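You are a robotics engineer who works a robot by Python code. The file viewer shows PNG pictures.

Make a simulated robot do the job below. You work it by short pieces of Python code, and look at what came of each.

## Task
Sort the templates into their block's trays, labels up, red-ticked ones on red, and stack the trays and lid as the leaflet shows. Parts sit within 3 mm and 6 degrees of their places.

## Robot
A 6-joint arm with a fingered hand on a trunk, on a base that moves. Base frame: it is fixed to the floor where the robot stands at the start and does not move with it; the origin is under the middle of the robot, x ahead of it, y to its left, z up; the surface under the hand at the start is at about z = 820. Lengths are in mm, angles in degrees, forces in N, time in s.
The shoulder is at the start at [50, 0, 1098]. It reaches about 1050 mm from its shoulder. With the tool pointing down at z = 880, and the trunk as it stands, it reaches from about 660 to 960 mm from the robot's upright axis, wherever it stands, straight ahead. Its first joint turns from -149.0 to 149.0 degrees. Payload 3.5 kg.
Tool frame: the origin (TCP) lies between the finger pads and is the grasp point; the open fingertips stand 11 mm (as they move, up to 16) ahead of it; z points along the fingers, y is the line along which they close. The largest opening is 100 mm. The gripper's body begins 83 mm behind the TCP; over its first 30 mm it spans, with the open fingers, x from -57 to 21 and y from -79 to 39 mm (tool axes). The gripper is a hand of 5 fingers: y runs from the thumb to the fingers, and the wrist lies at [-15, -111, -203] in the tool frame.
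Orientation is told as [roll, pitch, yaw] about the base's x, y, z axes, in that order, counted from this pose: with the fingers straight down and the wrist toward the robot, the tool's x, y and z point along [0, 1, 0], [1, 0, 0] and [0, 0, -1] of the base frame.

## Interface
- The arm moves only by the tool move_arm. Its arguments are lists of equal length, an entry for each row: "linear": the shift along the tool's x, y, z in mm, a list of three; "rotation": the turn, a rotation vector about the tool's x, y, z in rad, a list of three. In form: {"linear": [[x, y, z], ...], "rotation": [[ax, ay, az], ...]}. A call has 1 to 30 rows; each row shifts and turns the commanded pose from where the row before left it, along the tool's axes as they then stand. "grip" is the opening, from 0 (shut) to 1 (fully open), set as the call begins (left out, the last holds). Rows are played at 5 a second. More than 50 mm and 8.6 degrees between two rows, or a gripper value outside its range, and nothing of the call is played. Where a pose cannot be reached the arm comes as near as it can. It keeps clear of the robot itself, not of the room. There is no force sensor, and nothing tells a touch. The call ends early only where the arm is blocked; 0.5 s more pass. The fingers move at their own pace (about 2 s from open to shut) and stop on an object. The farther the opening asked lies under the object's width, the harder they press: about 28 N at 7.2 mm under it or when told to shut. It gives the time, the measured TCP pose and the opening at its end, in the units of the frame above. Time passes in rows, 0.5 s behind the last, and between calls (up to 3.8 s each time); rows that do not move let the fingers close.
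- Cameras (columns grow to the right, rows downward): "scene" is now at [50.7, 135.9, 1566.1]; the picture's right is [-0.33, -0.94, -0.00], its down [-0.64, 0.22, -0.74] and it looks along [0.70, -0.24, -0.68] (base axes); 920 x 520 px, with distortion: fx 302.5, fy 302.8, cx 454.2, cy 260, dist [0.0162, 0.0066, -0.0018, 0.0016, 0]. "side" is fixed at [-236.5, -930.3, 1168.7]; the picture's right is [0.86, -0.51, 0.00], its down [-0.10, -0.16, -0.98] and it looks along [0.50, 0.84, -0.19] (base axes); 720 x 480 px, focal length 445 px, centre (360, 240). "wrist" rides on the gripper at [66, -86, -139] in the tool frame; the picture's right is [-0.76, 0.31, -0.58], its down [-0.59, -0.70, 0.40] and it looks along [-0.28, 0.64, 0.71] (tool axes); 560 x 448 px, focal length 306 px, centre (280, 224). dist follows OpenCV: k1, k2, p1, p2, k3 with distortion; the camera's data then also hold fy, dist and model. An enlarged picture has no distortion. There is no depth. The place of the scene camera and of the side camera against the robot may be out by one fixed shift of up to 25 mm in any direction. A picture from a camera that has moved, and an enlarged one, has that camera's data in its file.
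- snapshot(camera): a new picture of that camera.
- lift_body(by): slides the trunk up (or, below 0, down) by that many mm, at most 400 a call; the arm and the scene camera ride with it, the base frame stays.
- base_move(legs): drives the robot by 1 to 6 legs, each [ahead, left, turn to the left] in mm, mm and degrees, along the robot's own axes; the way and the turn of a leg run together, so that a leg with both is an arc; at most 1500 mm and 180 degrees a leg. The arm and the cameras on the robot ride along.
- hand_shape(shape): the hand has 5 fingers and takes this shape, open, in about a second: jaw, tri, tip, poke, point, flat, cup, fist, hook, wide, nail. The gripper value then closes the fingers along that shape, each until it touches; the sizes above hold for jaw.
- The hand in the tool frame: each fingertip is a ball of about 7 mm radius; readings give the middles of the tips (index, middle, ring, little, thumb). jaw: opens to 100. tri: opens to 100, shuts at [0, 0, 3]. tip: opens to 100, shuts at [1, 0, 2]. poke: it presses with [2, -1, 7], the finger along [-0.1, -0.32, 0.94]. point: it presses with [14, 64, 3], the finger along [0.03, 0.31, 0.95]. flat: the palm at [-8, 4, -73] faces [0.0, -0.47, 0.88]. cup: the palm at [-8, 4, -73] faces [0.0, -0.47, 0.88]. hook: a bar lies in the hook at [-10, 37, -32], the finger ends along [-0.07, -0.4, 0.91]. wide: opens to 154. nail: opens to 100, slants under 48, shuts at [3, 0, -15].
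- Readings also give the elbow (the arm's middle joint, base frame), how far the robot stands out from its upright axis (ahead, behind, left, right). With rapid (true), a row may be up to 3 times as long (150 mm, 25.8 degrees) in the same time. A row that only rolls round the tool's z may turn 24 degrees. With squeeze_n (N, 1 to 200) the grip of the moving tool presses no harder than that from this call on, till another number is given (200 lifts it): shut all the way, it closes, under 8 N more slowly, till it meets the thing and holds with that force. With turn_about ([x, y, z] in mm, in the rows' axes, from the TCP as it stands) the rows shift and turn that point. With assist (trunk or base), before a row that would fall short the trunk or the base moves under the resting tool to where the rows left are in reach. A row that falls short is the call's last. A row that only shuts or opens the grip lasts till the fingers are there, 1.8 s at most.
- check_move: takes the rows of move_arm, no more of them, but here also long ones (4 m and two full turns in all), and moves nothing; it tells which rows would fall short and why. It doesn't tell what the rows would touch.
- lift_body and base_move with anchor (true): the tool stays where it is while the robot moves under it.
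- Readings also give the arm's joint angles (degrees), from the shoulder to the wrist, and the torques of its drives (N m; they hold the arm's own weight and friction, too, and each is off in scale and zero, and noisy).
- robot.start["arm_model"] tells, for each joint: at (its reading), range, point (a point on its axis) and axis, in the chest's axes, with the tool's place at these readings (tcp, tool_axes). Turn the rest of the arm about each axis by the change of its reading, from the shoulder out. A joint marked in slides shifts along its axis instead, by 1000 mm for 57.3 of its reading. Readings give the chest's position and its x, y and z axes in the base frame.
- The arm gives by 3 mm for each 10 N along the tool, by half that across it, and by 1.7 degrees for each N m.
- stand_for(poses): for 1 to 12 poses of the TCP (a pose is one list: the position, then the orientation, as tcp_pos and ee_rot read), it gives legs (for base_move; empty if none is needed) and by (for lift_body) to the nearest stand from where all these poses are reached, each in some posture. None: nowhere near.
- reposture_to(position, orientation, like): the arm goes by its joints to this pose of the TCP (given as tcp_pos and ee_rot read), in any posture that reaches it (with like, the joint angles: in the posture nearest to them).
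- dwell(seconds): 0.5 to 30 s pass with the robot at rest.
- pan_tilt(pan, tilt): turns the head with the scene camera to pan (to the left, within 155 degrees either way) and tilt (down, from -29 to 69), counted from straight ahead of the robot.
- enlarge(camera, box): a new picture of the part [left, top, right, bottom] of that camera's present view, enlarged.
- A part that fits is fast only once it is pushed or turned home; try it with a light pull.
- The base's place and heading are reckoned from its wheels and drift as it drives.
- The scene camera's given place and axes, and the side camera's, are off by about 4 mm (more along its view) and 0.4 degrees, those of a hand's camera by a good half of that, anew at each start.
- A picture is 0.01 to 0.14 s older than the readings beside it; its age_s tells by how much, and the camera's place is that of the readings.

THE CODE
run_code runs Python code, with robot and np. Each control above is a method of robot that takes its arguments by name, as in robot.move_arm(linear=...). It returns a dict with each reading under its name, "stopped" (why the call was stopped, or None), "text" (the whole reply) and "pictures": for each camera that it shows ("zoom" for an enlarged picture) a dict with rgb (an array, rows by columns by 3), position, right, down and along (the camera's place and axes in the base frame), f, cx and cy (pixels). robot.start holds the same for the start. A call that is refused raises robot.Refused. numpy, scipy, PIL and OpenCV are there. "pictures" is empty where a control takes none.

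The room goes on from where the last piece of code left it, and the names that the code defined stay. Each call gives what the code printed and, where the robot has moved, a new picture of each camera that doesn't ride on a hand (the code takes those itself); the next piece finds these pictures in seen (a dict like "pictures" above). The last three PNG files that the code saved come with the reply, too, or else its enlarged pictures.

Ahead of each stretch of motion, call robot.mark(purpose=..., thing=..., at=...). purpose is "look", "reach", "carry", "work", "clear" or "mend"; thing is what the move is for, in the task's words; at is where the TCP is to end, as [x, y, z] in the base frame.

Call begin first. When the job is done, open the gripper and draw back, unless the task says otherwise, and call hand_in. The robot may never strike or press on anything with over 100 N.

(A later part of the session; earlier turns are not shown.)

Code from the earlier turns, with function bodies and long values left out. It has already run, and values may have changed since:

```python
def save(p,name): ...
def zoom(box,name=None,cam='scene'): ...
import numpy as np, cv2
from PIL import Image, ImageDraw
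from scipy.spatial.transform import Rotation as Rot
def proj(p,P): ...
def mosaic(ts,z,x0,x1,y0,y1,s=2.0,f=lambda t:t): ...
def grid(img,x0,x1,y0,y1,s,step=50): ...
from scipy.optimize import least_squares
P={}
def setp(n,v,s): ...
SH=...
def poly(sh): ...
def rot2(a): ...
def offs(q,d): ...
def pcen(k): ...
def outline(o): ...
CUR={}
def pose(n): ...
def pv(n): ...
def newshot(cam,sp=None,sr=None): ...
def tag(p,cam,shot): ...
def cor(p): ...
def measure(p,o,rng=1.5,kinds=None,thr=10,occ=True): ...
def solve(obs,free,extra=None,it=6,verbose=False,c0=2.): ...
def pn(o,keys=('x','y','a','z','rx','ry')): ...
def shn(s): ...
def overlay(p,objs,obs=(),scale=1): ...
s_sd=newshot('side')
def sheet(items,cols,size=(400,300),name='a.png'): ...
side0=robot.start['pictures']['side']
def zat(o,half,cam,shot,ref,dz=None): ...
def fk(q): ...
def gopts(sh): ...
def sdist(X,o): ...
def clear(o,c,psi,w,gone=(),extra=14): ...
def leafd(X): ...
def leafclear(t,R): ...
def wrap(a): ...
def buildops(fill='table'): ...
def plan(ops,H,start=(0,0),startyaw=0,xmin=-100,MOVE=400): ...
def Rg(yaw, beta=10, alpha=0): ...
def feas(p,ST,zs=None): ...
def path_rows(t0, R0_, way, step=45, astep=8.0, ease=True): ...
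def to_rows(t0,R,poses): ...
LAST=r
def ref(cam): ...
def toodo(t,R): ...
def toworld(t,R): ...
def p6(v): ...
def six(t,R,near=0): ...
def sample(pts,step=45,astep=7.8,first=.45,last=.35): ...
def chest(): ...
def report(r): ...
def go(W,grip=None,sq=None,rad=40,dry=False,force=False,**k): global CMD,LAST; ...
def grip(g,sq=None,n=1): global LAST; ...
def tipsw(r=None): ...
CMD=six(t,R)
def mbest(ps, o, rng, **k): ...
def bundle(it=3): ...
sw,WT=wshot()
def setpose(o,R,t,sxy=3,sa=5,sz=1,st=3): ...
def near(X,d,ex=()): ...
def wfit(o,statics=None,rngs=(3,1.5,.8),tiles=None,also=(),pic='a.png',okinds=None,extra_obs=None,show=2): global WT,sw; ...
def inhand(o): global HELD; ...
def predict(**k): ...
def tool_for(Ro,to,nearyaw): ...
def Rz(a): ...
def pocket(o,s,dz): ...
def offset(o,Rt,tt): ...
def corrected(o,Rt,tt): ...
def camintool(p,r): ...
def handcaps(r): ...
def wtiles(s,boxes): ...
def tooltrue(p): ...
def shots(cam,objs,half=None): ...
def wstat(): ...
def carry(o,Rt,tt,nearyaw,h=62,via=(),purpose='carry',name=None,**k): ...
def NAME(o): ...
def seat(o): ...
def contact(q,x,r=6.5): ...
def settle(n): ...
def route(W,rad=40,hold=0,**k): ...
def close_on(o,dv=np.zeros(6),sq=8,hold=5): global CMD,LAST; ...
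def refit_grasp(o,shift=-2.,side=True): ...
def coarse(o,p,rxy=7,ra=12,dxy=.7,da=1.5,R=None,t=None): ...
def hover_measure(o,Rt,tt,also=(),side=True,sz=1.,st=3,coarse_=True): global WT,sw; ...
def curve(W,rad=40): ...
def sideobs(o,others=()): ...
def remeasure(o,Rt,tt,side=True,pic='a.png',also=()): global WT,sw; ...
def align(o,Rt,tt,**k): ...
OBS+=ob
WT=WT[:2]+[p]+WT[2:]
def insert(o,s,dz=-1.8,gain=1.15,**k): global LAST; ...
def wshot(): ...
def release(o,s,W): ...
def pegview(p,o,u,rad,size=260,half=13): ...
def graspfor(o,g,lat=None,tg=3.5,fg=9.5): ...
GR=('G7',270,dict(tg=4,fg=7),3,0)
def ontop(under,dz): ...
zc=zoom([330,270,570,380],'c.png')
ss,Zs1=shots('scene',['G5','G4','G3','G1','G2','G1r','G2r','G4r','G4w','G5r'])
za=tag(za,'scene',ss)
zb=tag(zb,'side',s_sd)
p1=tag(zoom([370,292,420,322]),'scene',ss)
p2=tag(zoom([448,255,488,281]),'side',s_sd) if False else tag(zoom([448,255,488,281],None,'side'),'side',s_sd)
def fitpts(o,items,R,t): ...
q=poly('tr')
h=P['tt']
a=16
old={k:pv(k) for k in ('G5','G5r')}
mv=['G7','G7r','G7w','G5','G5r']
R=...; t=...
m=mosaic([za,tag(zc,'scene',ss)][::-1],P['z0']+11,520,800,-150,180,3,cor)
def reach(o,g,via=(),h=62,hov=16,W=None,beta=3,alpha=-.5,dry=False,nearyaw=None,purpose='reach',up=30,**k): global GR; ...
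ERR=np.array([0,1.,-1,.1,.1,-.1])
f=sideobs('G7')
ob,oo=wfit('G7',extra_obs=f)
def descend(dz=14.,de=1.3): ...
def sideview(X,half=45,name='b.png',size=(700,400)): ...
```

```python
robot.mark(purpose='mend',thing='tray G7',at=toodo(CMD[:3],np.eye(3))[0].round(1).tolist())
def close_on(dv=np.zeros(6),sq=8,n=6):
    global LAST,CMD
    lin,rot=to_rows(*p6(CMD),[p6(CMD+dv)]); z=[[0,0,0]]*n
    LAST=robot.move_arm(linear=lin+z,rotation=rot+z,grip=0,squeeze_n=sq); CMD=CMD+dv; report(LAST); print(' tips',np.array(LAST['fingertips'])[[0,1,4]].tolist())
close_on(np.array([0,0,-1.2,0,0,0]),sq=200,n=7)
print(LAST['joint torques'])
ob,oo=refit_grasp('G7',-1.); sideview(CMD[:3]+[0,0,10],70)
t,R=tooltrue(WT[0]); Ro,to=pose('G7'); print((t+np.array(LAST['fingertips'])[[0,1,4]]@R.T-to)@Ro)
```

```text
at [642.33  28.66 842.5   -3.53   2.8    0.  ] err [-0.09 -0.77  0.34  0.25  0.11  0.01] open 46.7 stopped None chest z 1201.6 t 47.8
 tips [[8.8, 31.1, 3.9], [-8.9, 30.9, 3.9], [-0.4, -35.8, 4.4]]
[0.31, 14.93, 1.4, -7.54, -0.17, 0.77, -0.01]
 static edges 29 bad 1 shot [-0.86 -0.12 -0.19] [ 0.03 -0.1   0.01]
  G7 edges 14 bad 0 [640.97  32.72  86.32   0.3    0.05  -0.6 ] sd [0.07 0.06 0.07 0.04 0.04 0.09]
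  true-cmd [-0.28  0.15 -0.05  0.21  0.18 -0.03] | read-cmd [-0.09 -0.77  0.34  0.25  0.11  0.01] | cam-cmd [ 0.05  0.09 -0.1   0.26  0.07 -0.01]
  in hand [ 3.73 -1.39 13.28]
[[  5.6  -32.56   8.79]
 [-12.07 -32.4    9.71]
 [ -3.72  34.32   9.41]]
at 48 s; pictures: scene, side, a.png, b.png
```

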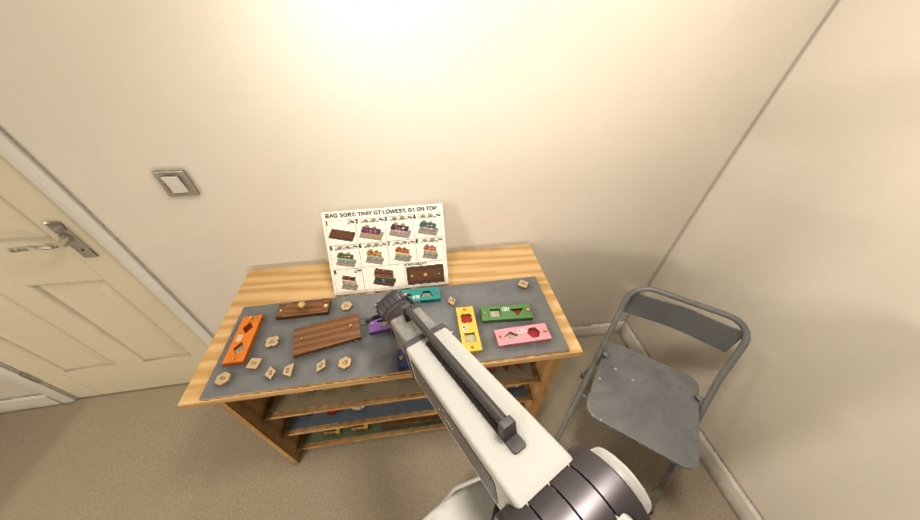

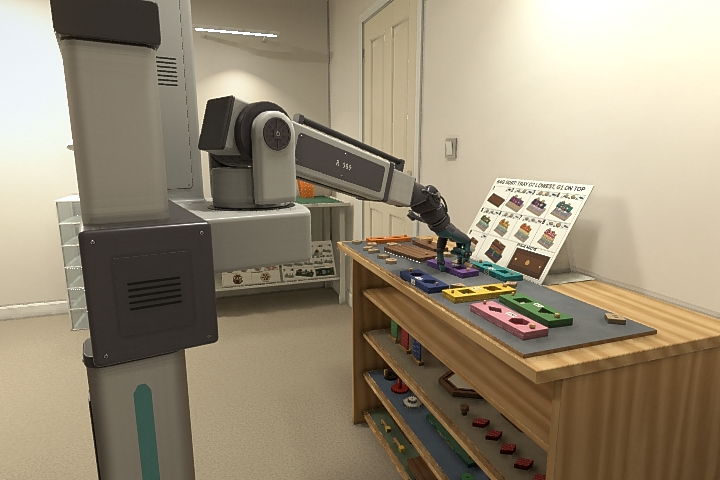

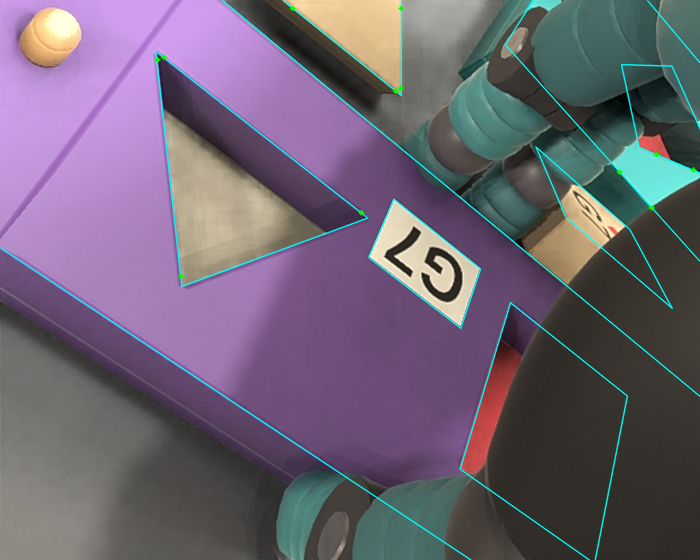

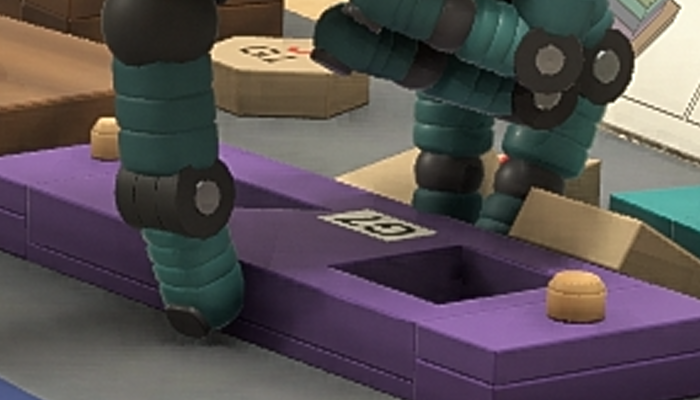

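```python
H0=HELD
d=np.r_[rot2(CMD[3])@[-16,0],0,0,0,0]
go([CMD+d*.8+[0,0,1.5,0,0,0],CMD+d+[0,0,10,0,0,0]],step=6,rad=5,hold=2)
def slip(o,H0):
    global sw,WT
    predict(); sw,WT=wshot(); wfit(None,statics=near(CMD,260,[o,'G7r','G7w']),tiles=WT,pic=None,rngs=(3,1.5))
    t,R=tooltrue(WT[0]); setpose(o,R@HELD[1],t+R@HELD[2],2,3,3,4); f=sideobs(o)
    ob,oo=wfit(o,statics=near(CMD,260,[o,'G7r','G7w']),tiles=WT,rngs=(3,1.5,.8),extra_obs=f); inhand(o)
    print('  slip',HELD[2]-H0[2],np.degrees(Rot.from_matrix(HELD[1]@H0[1].T).as_rotvec()),'tips',np.array(LAST['fingertips'])[[0,1,4]].tolist(),LAST['joint torques'])
slip('G7',H0); sideview(CMD[:3]+[0,0,0],80);
```

```text
6 rows r 542..558 j6 -41..-40 j7 29..29 leaflet 107
 at [626.83  30.14 851.4   -3.43   2.8   -0.2 ] err [ 0.37 -0.34 -0.76  0.35  0.11 -0.19] open 45.9 stopped None chest z 1201.6 t 49.5
 static edges 26 bad 0 shot [-0.7  -0.26 -0.37] [ 0.01 -0.01  0.01]
 static edges 27 bad 0 shot [-0.94 -0.11 -0.28] [-0.03 -0.07 -0.  ]
  G7 edges 14 bad 1 [625.85  34.21  86.21   9.63  -0.2   -0.72] sd [0.07 0.08 0.07 0.04 0.04 0.08]
  in hand [ 3.85 -1.18 13.49]
  slip [0.12 0.21 0.21] [ 0.02 -0.25  0.23] tips [[8.8, 31.1, 3.9], [-8.9, 30.9, 3.9], [1.5, -34.9, 4.0]] [0.49, 15.23, 1.41, -8.23, -0.41, 0.86, 0.07]
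at 50 s; pictures: scene, side, a.png, b.png
```

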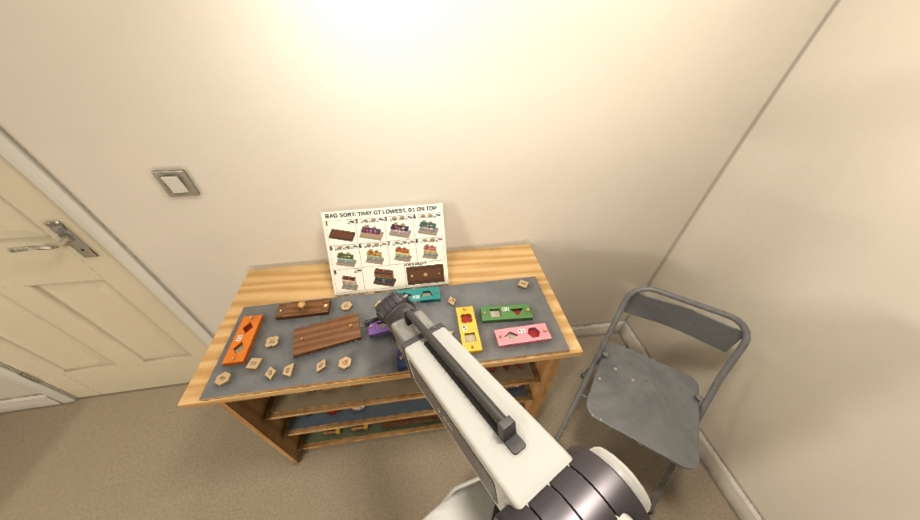

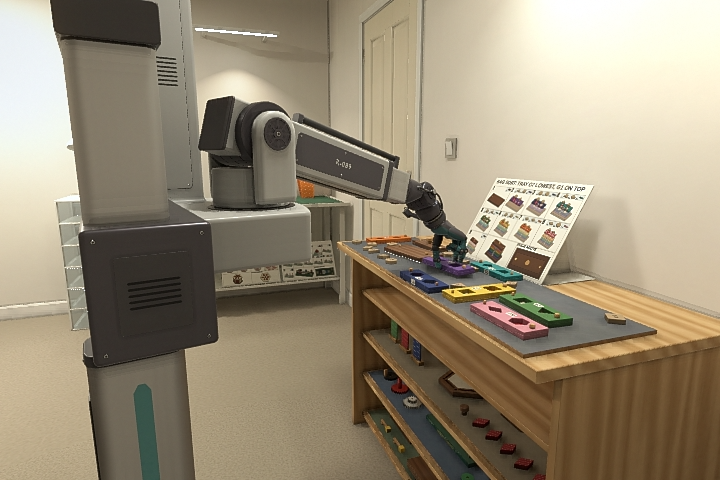

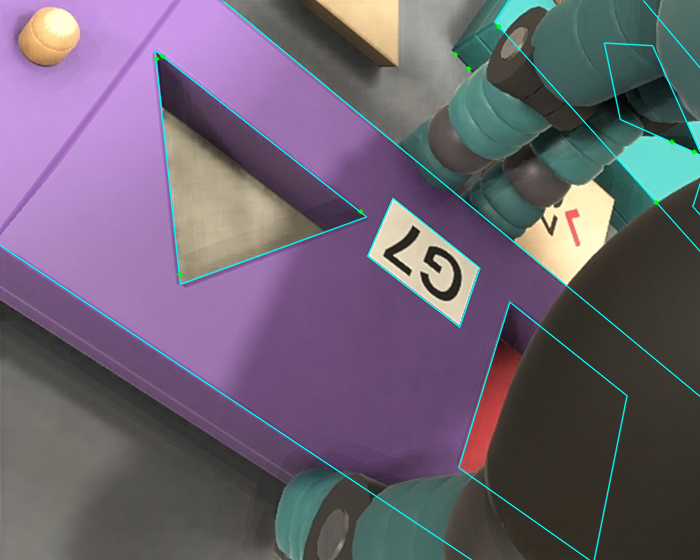

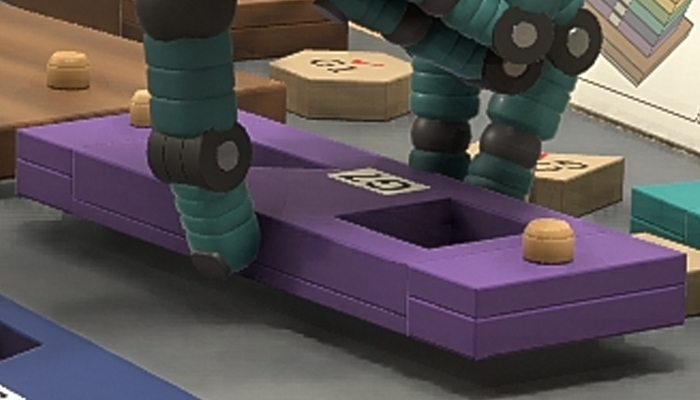

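```python
ERR=np.array([-1.,0,-.7,.2,.2,-.1])
Rt,tt=ontop('base',15); v=tool_for(Rt,tt,0)-ERR
robot.mark(purpose='carry',thing='tray G7',at=toodo(v[:3],np.eye(3))[0].round(1).tolist())
up=CMD.copy(); up[2]=v[2]+7
go([up,v+[0,-25,7,0,0,0],v],rad=18,step=28,hold=1)
print(LAST['fingertips'])
ob,oo=hover_measure('G7',Rt,tt); print('slip',HELD[2]-H0[2],np.degrees(Rot.from_matrix(HELD[1]@H0[1].T).as_rotvec()))
Image.fromarray(np.hstack([overlay(p,list(CUR),ob+oo) for p in WT[:2]])).save('a.png')
```

```text
11 rows r 539..650 j6 -51..-42 j7 28..42 leaflet 129
 at [661.89 241.78 877.2    0.27   2.7    0.4 ] err [ 0.01 -0.44  0.85  0.12  0.19 -0.24] open 45.6 stopped None chest z 1202.4 t 53.1
[[8.6, 31.7, 3.5], [-9.1, 32.4, 4.3], [-23.1, -19.6, -56.9], [-31.5, -16.3, -62.7], [1.5, -34.9, 4.0]]
 static edges 24 bad 2 shot [-0.   -0.64  0.28] [-0.01  0.08  0.09]
 static edges 24 bad 0 shot [-0.16 -0.45  0.18] [-0.04  0.05  0.09]
  G7 edges 14 bad 0 [662.11 245.81  89.9   34.82  -0.01   0.02] sd [0.07 0.07 0.07 0.05 0.05 0.09]
  true-cmd [ 1.21  0.46  0.41  0.27  0.16 -0.23] | read-cmd [ 0.01 -0.44  0.85  0.12  0.19 -0.24] | cam-cmd [ 1.5   0.4   0.15  0.21  0.11 -0.27]
  off [2.56 0.38 1.18] rot [-0.01  0.02 -0.12] worst corner xy 2.78 z 1.16 1.2
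  in hand [ 3.76 -0.86 13.42]
slip [0.03 0.53 0.15] [ 0.17 -0.3   0.42]
at 53 s; pictures: scene, side, b.png, a.png
```

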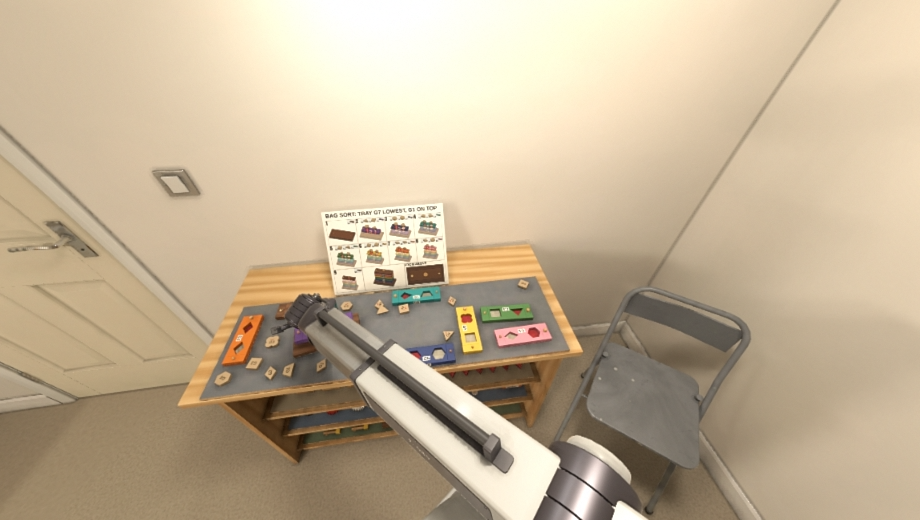

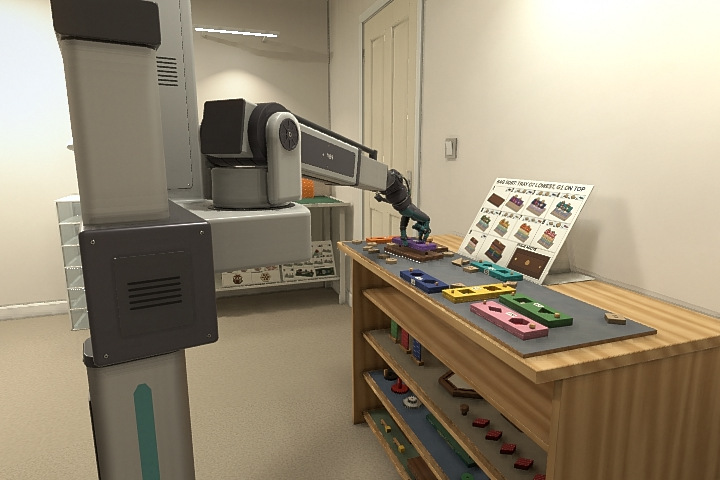

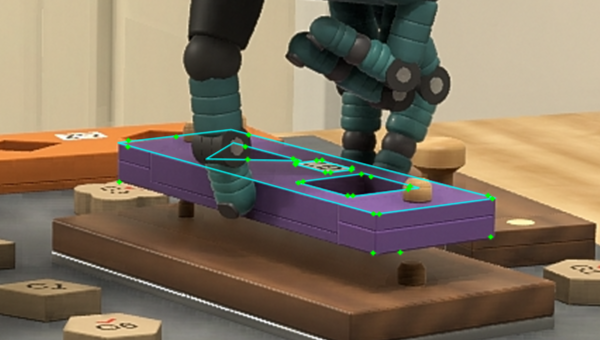

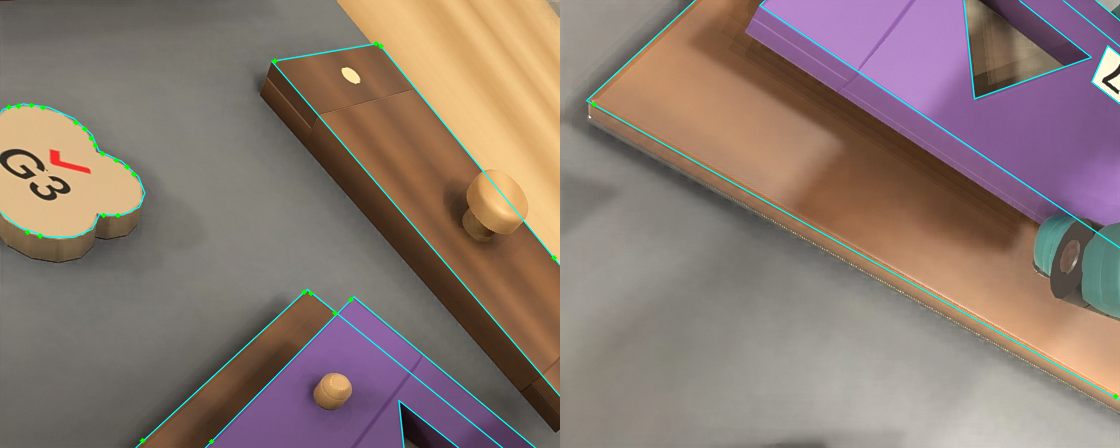

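```python
def lower_tray(o,under,bias=(0,0),press=1.,n=3):
    global LAST,CMD
    Rt,tt=ontop(under,0); tt=tt+[*bias,0]; v=corrected(o,Rt,tt); print('step',v-CMD)
    a=v+[0,0,11.5,0,0,0]; ps=[a,v+[0,0,9,0,0,0]]+[v+[0,0,z,0,0,0] for z in np.linspace(9,-press,n+1)[1:]]
    lin,rot=to_rows(*p6(CMD),[p6(x) for x in ps]); LAST=robot.move_arm(linear=lin,rotation=rot); CMD=ps[-1]; report(LAST)
    return remeasure_tray(o,*ontop(under,0))
def remeasure_tray(o,Rt,tt):
    global sw,WT
    setpose(o,Rt,tt+[0,0,1]); sw,WT=wshot(); wfit(None,statics=near(CMD,260,[o]),tiles=WT,pic=None,rngs=(3,1.5))
    t,R=tooltrue(WT[0]); setpose(o,R@HELD[1],t+R@HELD[2],2,2,2,3); f=sideobs(o)
    ob,oo=wfit(o,tiles=WT,rngs=(2.5,1.2,.8),extra_obs=f,pic=None); wstat(); offset(o,Rt,tt); inhand(o)
    sheet([(f.p,o,110,[],[])],1,(700,340),'b.png'); return ob,oo
ob,oo=lower_tray('G7','base',bias=(.3,0))
```

```text
step [ -2.26  -0.38 -16.18   0.12  -0.01  -0.02]
 at [659.99 240.38 860.4    0.37   2.6    0.5 ] err [ 0.37 -1.46  1.23  0.1   0.1  -0.12] open 45.3 stopped None chest z 1202.5 t 54.3
 static edges 27 bad 1 shot [-0.12 -0.21 -0.46] [-0.05 -0.01  0.02]
 static edges 27 bad 2 shot [-0.22 -0.11 -0.52] [-0.07 -0.03  0.03]
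  G7 edges 14 bad 1 [658.84 244.97  89.9   19.17   0.16   0.03] sd [0.07 0.07 0.07 0.04 0.04 0.09]
  true-cmd [ 0.28  0.1   1.69  0.14  0.14 -0.22] | read-cmd [ 0.37 -1.46  1.23  0.1   0.1  -0.12] | cam-cmd [ 0.41  0.78  1.4   0.07  0.15 -0.21]
  off [-0.7  -0.45  0.53] rot [ 0.16  0.03 -0.12] worst corner xy 1.02 z 0.28 0.78
  in hand [ 3.65 -0.94 13.18]
at 54 s; pictures: scene, side, b.png
```

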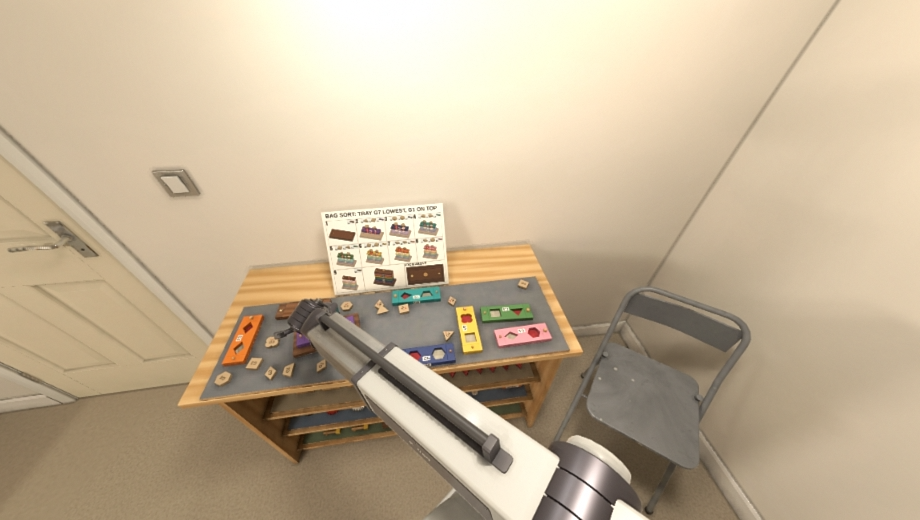

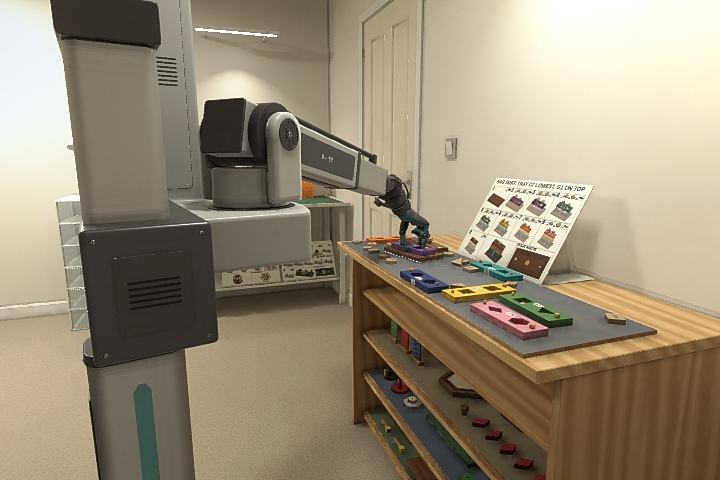

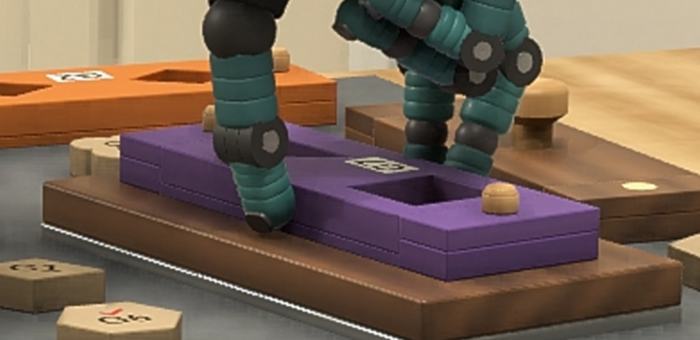

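```python
def release_tray(o,under,W=68):
    robot.mark(purpose='clear',thing=NAME(o),at=toodo(CMD[:3],np.eye(3))[0].round(1).tolist())
    grip(W); R,t=pose(o); setpose(o,R,t,1,1,1,1); f=sideobs(o)
    ob,oo=wfit(o,rngs=(2,1.2,.8),extra_obs=f,pic=None); wstat(); offset(o,*ontop(under,0)); sheet([(f.p,o,110,[],[])],1,(700,340),'b.png')
    v=pv(o); setpose(o,Rz(v[2]),pose(o)[1],.5,.3,.3,1e-3); return ob+oo
ob=release_tray('G7','base')
def scenefix(objs,statics,init=None,side=True,pic='a.png',flat=True):
    global ss,Zs1
    ss,Zs1=shots('scene',list(objs)+list(statics))
    for rng in (2.5,1): os_=[m for k in statics for m in measure(Zs1[k],k,rng)]; solve(os_,shn(ss))
    sp={}
    for k in objs:
        R,t=init[k] if init and k in init else pose(k)
        if k in SH and flat: R,t=coarse(k,Zs1[k],8,20,.7,2,R,t)
        setpose(k,R,t,2,4,*( (1e-3,1e-3) if flat else (2,4)))
        if side: sp[k]=zat(k,25 if k in SH else 70,'side',s_sd,side0); sp[k]['caps']=handcaps(LAST)
    for rng in (2,1.2,.8):
        oo=[m for k in objs for m in measure(Zs1[k],k,rng)]+([m for k in objs for m in measure(sp[k],k,min(rng,1.2))] if side else [])
        solve(os_+oo,shn(ss)+[f for k in objs for f in pn(k)])
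    for k in objs: print(k,pv(k),'edges',sum(m['n']==CUR[k] for m in oo),'bad',sum(m['n']==CUR[k] and abs(m['res']).max()>4 for m in oo))
    if pic: sheet([(Zs1[k],k,50 if k in SH else 110,[k],oo) for k in objs],len(objs),(400,300),pic)
    return os_+oo
setpose('G7r',Rz(-94),np.array([679,-5,P['z0']]))
scenefix(['G7r'],['G5','G4','G3','G1','G2r','G4r']); scenefix(['G7w'],['G5','G4','G3','G1','G2r','G4r'],flat=False,pic=None);
```

```text
at [660.39 240.58 859.5    0.37   2.7    0.5 ] err [ 0.77 -1.26  0.33  0.1   0.2  -0.12] open 68.8 stopped None chest z 1202.4 t 56.0
 tips [[7.8, 41.8, 3.2], [-9.4, 41.7, 3.9], [0.5, -42.7, 2.1]]
 static edges 24 bad 1 shot [-1.09 -0.72  0.24] [-0.09 -0.02 -0.04]
  G7 edges 14 bad 0 [659.56 244.98  89.89  19.03   0.14  -0.02] sd [0.06 0.07 0.06 0.04 0.04 0.08]
  true-cmd [ 0.69 -0.24  0.34  0.1   0.17 -0.21] | read-cmd [ 0.77 -1.26  0.33  0.1   0.2  -0.12] | cam-cmd [-0.49 -1.78  1.35  0.06  0.21 -0.12]
  off [ 0.01 -0.45  0.38] rot [ 0.14 -0.02 -0.13] worst corner xy 0.55 z 0.16 0.6
  coarse 7.79 0.0 [ 2.5 -0.3  0. ]
G7r [681.59  -5.54 -94.1    0.     0.     0.  ] edges 11 bad 0
G7w [702.1   65.61 -91.58   4.79  -0.83 -30.42] edges 8 bad 0
at 56 s; pictures: scene, side, b.png, a.png
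```

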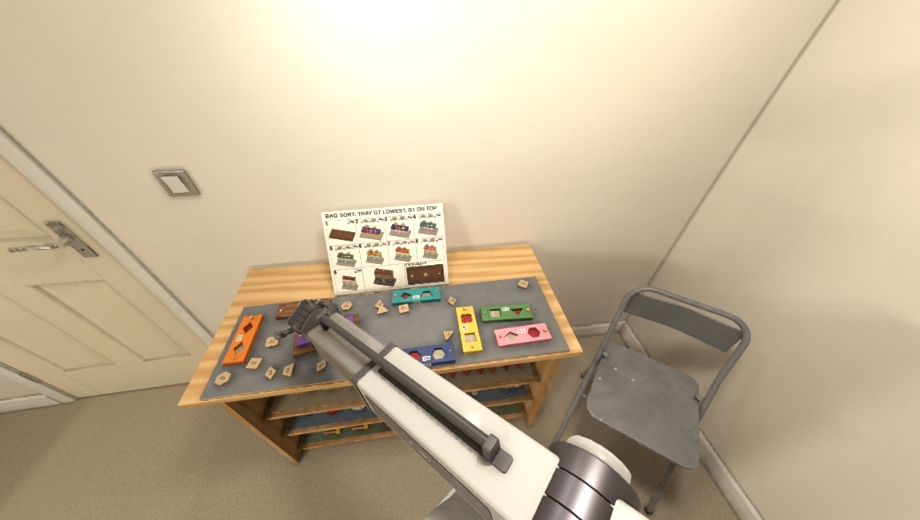

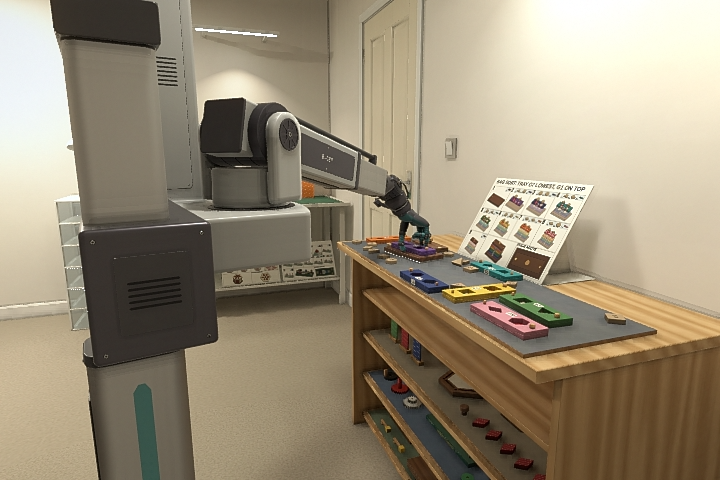

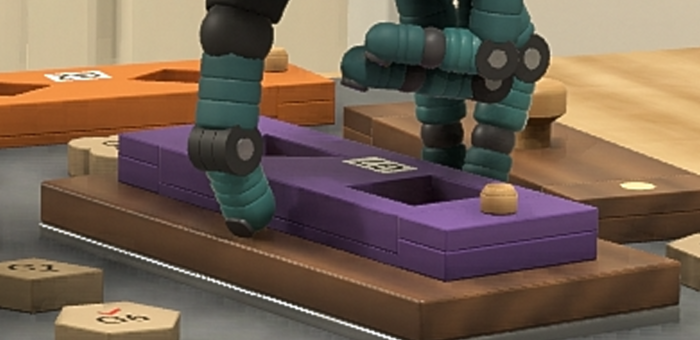

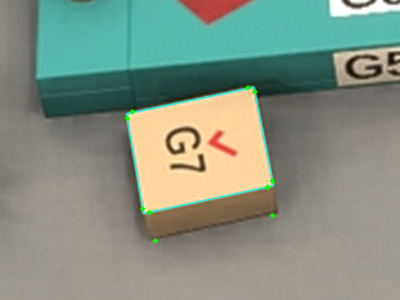

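```python
OBS+=[m for m in ob if m['p']['cam']=='wrist']
ERR=np.array([.5,.3,-1.,.1,.1,-.1])
reach('G7r',180,h=68,hov=22,alpha=0,purpose='mend',fg=7)
setpose('G7r',*pose('G7r'),1,1,1e-3,1e-3); ob,oo=wfit('G7r'); wstat()
ob=descend(14.0); save(WT[2],'a.png')
```

```text
grasp [681.76  -3.15] 85.89786519905579 opening 43.0
14 rows r 605..682 j6 -78..-45 j7 -96..42 leaflet 98
 at [680.37  -5.4  865.6   85.77   3.1    0.3 ] err [-0.89 -1.95  2.24 -0.03  0.2   0.2 ] open 50.7 stopped None chest z 1202.2 t 59.3
 static edges 28 bad 3 shot [-0.28  0.49  0.47] [-0.12 -0.15  0.  ]
  G7r edges 2 bad 0 [681.51  -7.84 -92.02   0.     0.     0.  ] sd [1.   0.09 0.32 0.   0.   0.  ]
  true-cmd [-0.56 -1.6   2.16  0.01  0.33 -0.05] | read-cmd [-0.89 -1.95  2.24 -0.03  0.2   0.2 ] | cam-cmd [-1.05 -1.8   2.73  0.01  0.32  0.05]
step [  0.89  -0.38 -21.7    2.17  -0.23  -0.05]
3 rows r 684..692 j6 -77..-77 j7 -99..-97 leaflet 85
 at [681.87  -4.5  853.3   88.07   2.7   -0.1 ] err [-0.28 -0.66 11.64  0.09  0.03 -0.15] open 50.7 stopped None chest z 1202.8 t 60.4
 static edges 25 bad 4 shot [-1.22  0.51  0.18] [ 0.03 -0.23 -0.01]
  true-cmd [-0.47 -0.7  10.11  0.01  0.18 -0.26] | read-cmd [-0.28 -0.66 11.64  0.09  0.03 -0.15] | cam-cmd [-0.66  0.23  9.9   0.14  0.01 -0.14]
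  to grasp [0.09 0.91] height 23.41
at 60 s; pictures: scene, side, a.png
```

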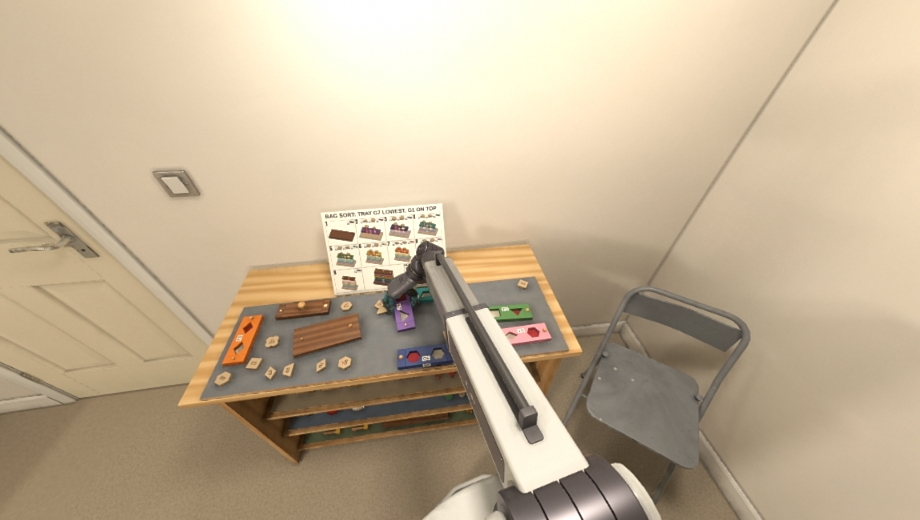

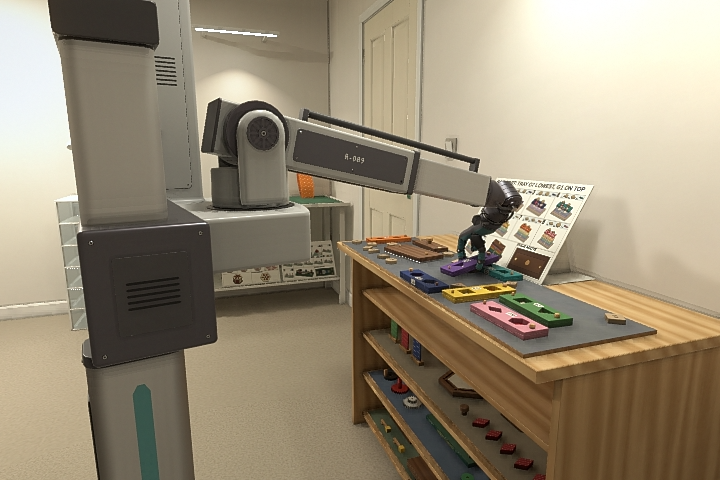

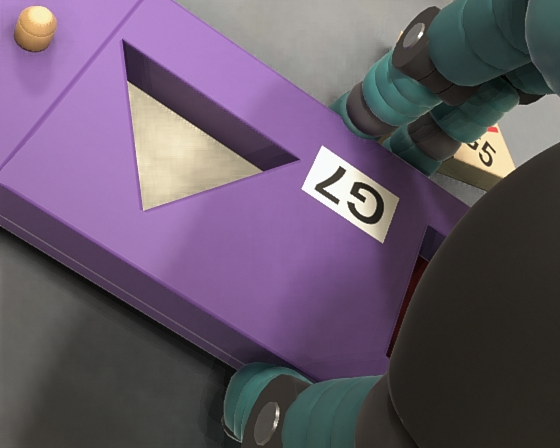

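```python
print(LAST['text']); sideview(np.array([690,0,850.]),130,'b.png',(900,450)); zoom([360,275,450,340],'a.png');
```

```text
time_s: 60.4
tcp_pos: [682.5, -4.1, 853.3]
ee_rot: [-2.7, -0.1, 88.0]
opening: 50.7
shape: tri
fingertips: [[8.1, 34.1, 3.7], [-8.7, 32.7, 3.0], [-23.1, -19.3, -55.4], [-32.5, -16.8, -63.6], [0.3, -32.7, 3.1]]
joint angles: [1.3, 77.6, 0.0, 12.2, 38.0, -77.7, -98.7]
joint torques: [-0.1, 3.04, 2.11, 0.5, -1.4, 0.8, -0.3]
elbow: [587.2, -112.5, 1075.4]
joints allow a turn about the tool's z of: [250.0, -90.0]
trunk travel left (down, up): [-697.0, 13.0]
robot x, y, heading: [-39.8, -99.4, -0.4]
stands out: [781.0, 345.0, 310.0, 310.0]
chest position: [-42.7, -99.3, 1202.8]
chest axes: [[1.0, -0.0019, 0.0023], [0.0019, 1.0, -0.0003], [-0.0023, 0.0003, 1.0]]
head pan, tilt: [-19.1, 42.5]
at 60 s; pictures: b.png, a.png
```

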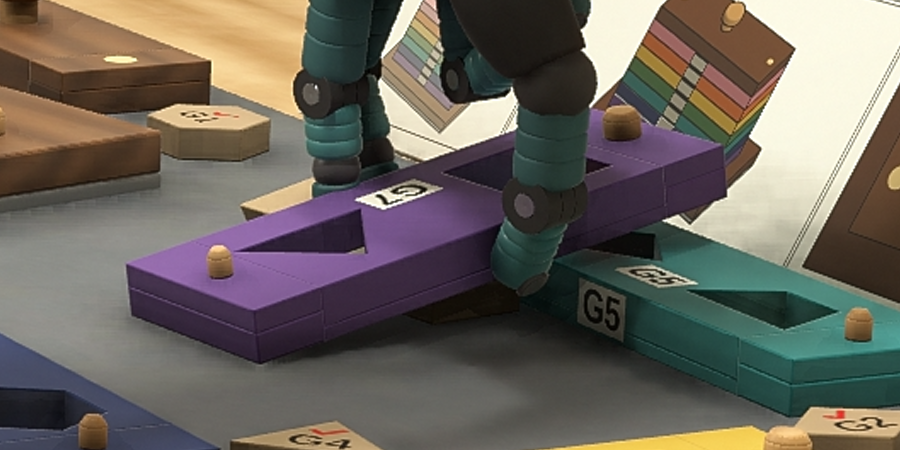

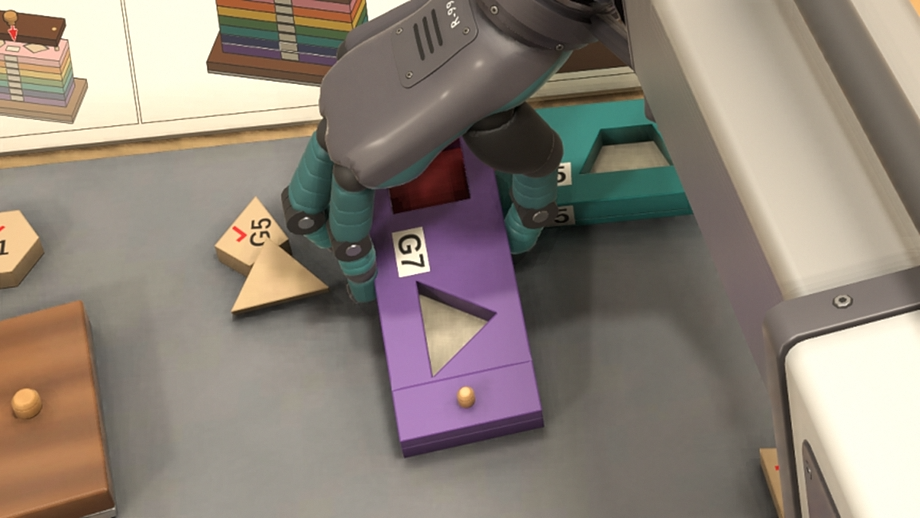

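```python
pS=tag(zoom([360,275,450,340]),'scene',newshot('scene',.8,.12)); pD=tag(zoom([420,240,540,300],None,'side'),'side',s_sd)
sw,WT=wshot(); h=P['th']
tt_,RR=tooltrue(WT[2]); Ro=Rot.from_rotvec(np.radians([0,-9,0])).as_matrix()@Rz(178); to=np.array([678,-4,843.])
R,t=fitpts('G7',[(pS,(85,-29,h),(401,443)),(pS,(85,29,h),(541,411)),(WT[2],(*(offs(poly('tr'),P['cl'])[2]+pcen('G7w')),h),(144,210)),(WT[2],(*(offs(poly('tr'),P['cl'])[0]+pcen('G7w')),h),(299,159)),(WT[2],(*(offs(poly('tr'),P['cl'])[1]+pcen('G7w')),h),(123,39)),(WT[2],(-11.2,-18.7,h),(398,198))],Ro,to)
setpose('G7',R,t,2,3,3,4); f=sideobs('G7'); HIDDEN={'G7r','G7w','G5'}
ob,oo=wfit('G7',tiles=WT,rngs=(3,1.5,.8),extra_obs=f); inhand('G7')
t,R=tooltrue(WT[0]); Ro,to=pose('G7'); print((t+np.array(LAST['fingertips'])[[0,1,4]]@R.T-to)@Ro)
```

```text
G7 px 2.5
 static edges 17 bad 2 shot [-0.17  0.32  0.09] [ 0.08 -0.05  0.05]
  G7 edges 14 bad 1 [680.39  -3.17 175.73  14.29  -0.58  -9.88] sd [0.11 0.09 0.07 0.05 0.08 0.04]
  in hand [2.14 1.19 9.47]
[[  6.52 -32.64   6.63]
 [-10.28 -31.92   5.24]
 [ -3.97  33.79   5.92]]
at 60 s; pictures: a.png
```

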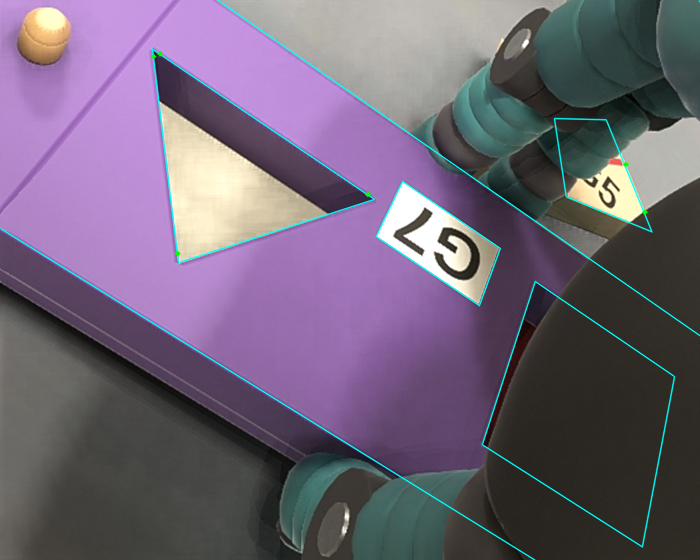

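```python
H0=HELD
robot.mark(purpose='mend',thing='tray G7',at=[680,-4,882])
a=CMD+[0,0,22,0,0,0]; b=CMD+[-3,0,42,0,-4,0]
go([a,b],grip=0,sq=200,step=10,rad=8,hold=2)
slip('G7',H0); sideview(np.array([690,0,850.]),130,'b.png',(900,450));
```

```text
6 rows r 691..697 j6 -83..-77 j7 -99..-94 leaflet 87
 at [679.57  -4.9  884.6   88.17  -1.3    0.  ] err [ 0.42 -1.06  0.94  0.19  0.03 -0.05] open 50.5 stopped None chest z 1202.0 t 62.3
 static edges 17 bad 1 shot [0.14 0.04 0.15] [0.01 0.01 0.06]
 static edges 17 bad 1 shot [-0.1  -0.26  0.07] [ 0.05 -0.04  0.09]
  G7 edges 14 bad 1 [677.15  -2.81 176.95  46.42  -0.03  -5.54] sd [0.11 0.11 0.07 0.05 0.09 0.04]
  in hand [2.23 0.96 9.72]
  slip [ 0.09 -0.23  0.25] [-0.35  0.4  -1.13] tips [[8.1, 34.1, 3.7], [-8.8, 33.7, 3.2], [0.3, -32.7, 3.1]] [0.87, 18.62, 0.92, -6.44, 0.83, -0.04, 0.07]
at 62 s; pictures: scene, side, a.png, b.png
```

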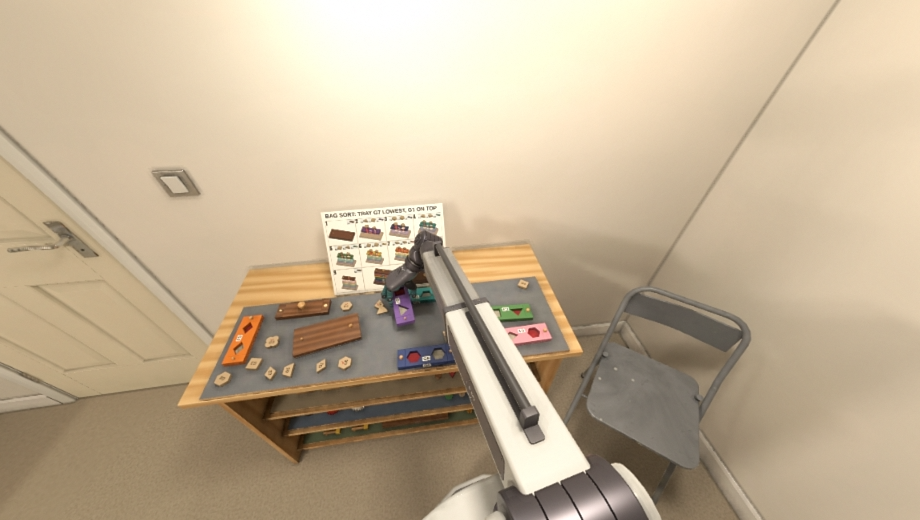

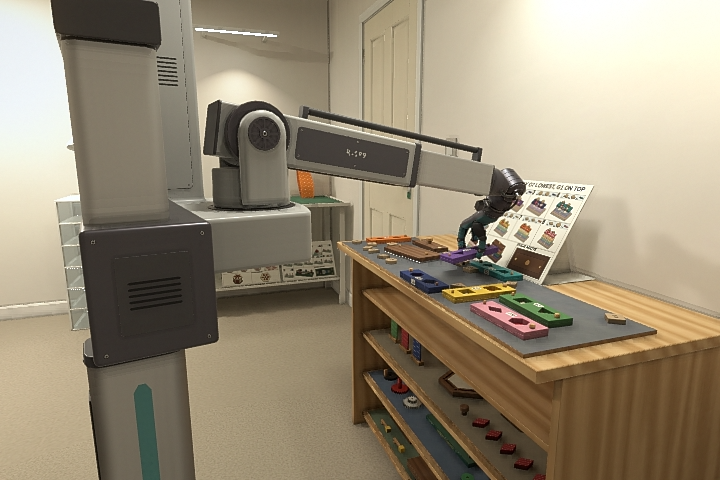

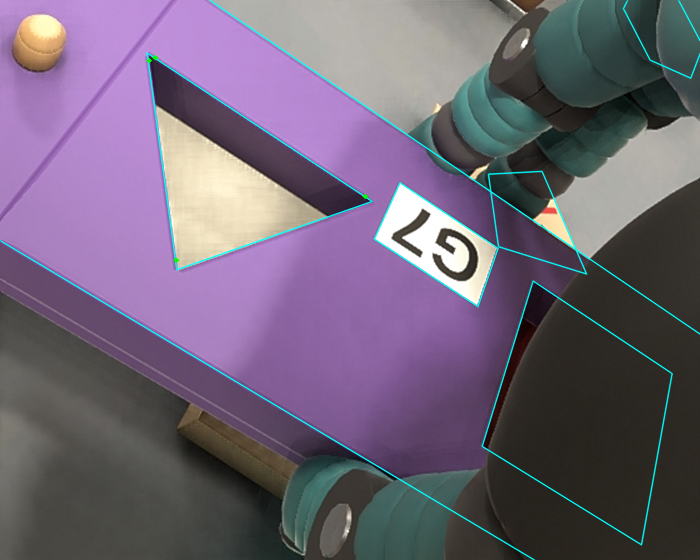

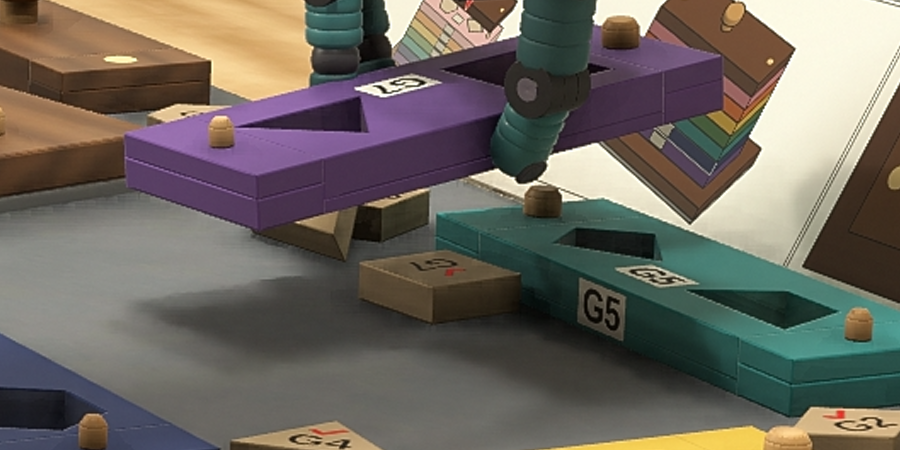

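```python
setp('bh',19,.2)
print(pv('base')); scenefix(['base'],['G6','G2','lid','G1r','G3r','G6r','G4'],pic=None)
ERR=np.array([.3,-.3,.3,.2,.1,-.1])
Rt,tt=ontop('base',16); v=tool_for(Rt,tt,0)-ERR; print(v)
robot.mark(purpose='mend',thing='tray G7',at=toodo(v[:3],np.eye(3))[0].round(1).tolist())
m=v+[0,-20,14,0,0,0]
go([m,v],rad=25,step=28,hold=1)
HIDDEN={'G7w','G5'}
ob,oo=hover_measure('G7',Rt,tt); print(LAST['opening'])
```

```text
[659.55 245.42  90.02   0.     0.     0.  ]
base [659.26 245.33  90.02   0.     0.     0.  ] edges 11 bad 1
[658.1  242.26 872.46   1.04  -6.8    0.29]
14 rows r 607..689 j6 -81..-42 j7 -91..39 leaflet 105
 at [656.89 243.67 871.2    0.97  -6.5    0.3 ] err [-1.22  1.41 -1.26 -0.08  0.3   0.01] open 50.1 stopped None chest z 1201.3 t 65.5
 static edges 33 bad 0 shot [ 0.28 -0.97 -0.53] [ 0.03  0.06 -0.06]
 static edges 32 bad 0 shot [ 0.3  -0.77 -0.4 ] [-0.02  0.07 -0.06]
  G7 edges 14 bad 1 [657.92 247.55  89.62  33.27  -0.51   0.04] sd [0.07 0.09 0.08 0.05 0.05 0.09]
  true-cmd [-0.96  2.07 -1.05 -0.06  0.28 -0.02] | read-cmd [-1.22  1.41 -1.26 -0.08  0.3   0.01] | cam-cmd [-1.37  1.73 -2.22 -0.05  0.44 -0.07]
  off [-1.33  2.22 -1.73] rot [-0.51  0.04 -0.4 ] worst corner xy 3.1 z -2.51 -0.95
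  in hand [ 2.07  0.88 10.08]
50.1
at 66 s; pictures: scene, side, a.png, b.png
```

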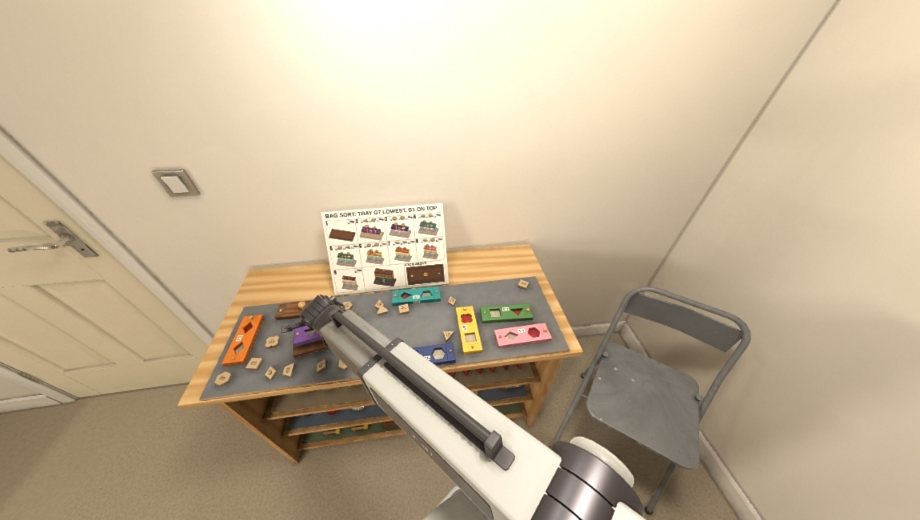

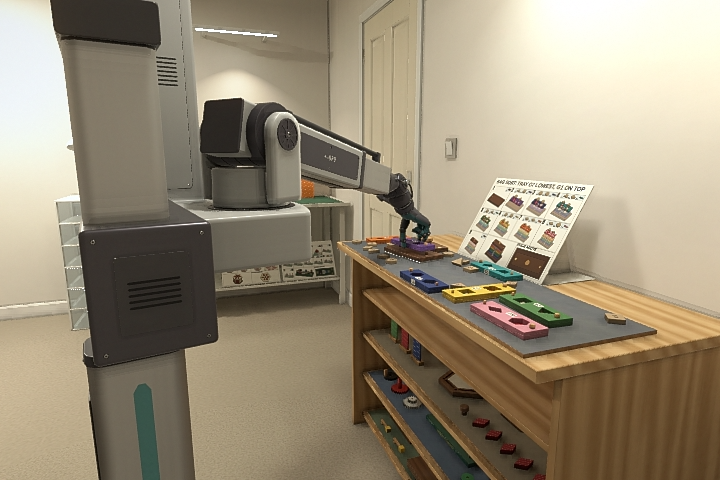

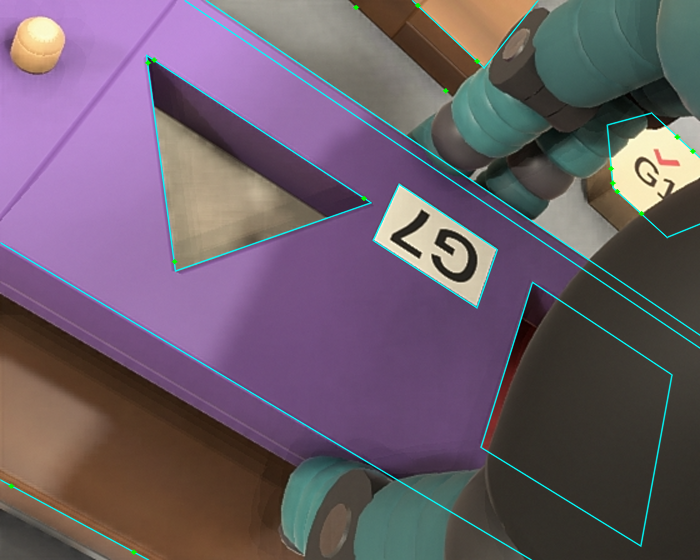

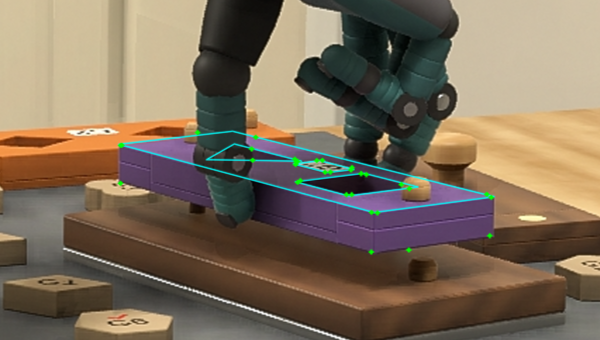

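```python
ob,oo=lower_tray('G7','base',bias=(.3,-.2),press=-2.,n=2)
```

```text
step [  1.65  -2.51 -14.3    0.4   -0.51  -0.05]
 at [659.29 240.58 861.8    1.67  -6.9    0.  ] err [-0.46  0.83  1.64  0.22  0.41 -0.24] open 50.2 stopped None chest z 1201.3 t 66.7
 static edges 31 bad 1 shot [ 0.25 -0.12 -0.04] [ 0.02  0.02 -0.02]
 static edges 32 bad 1 shot [ 0.29 -0.14 -0.12] [ 0.03  0.03 -0.03]
  G7 edges 14 bad 1 [659.55 244.58  89.86  23.75   0.91  -0.06] sd [0.08 0.07 0.08 0.04 0.04 0.09]
  true-cmd [-0.78  0.86  1.3   0.13  0.35 -0.21] | read-cmd [-0.46  0.83  1.64  0.22  0.41 -0.24] | cam-cmd [-1.1   1.1   0.53  0.08  0.35 -0.26]
  off [ 0.29 -0.76  4.75] rot [ 0.91 -0.06 -0.16] worst corner xy 1.0 z 3.37 6.12
  in hand [2.79 0.68 9.77]
at 67 s; pictures: scene, side, b.png
```

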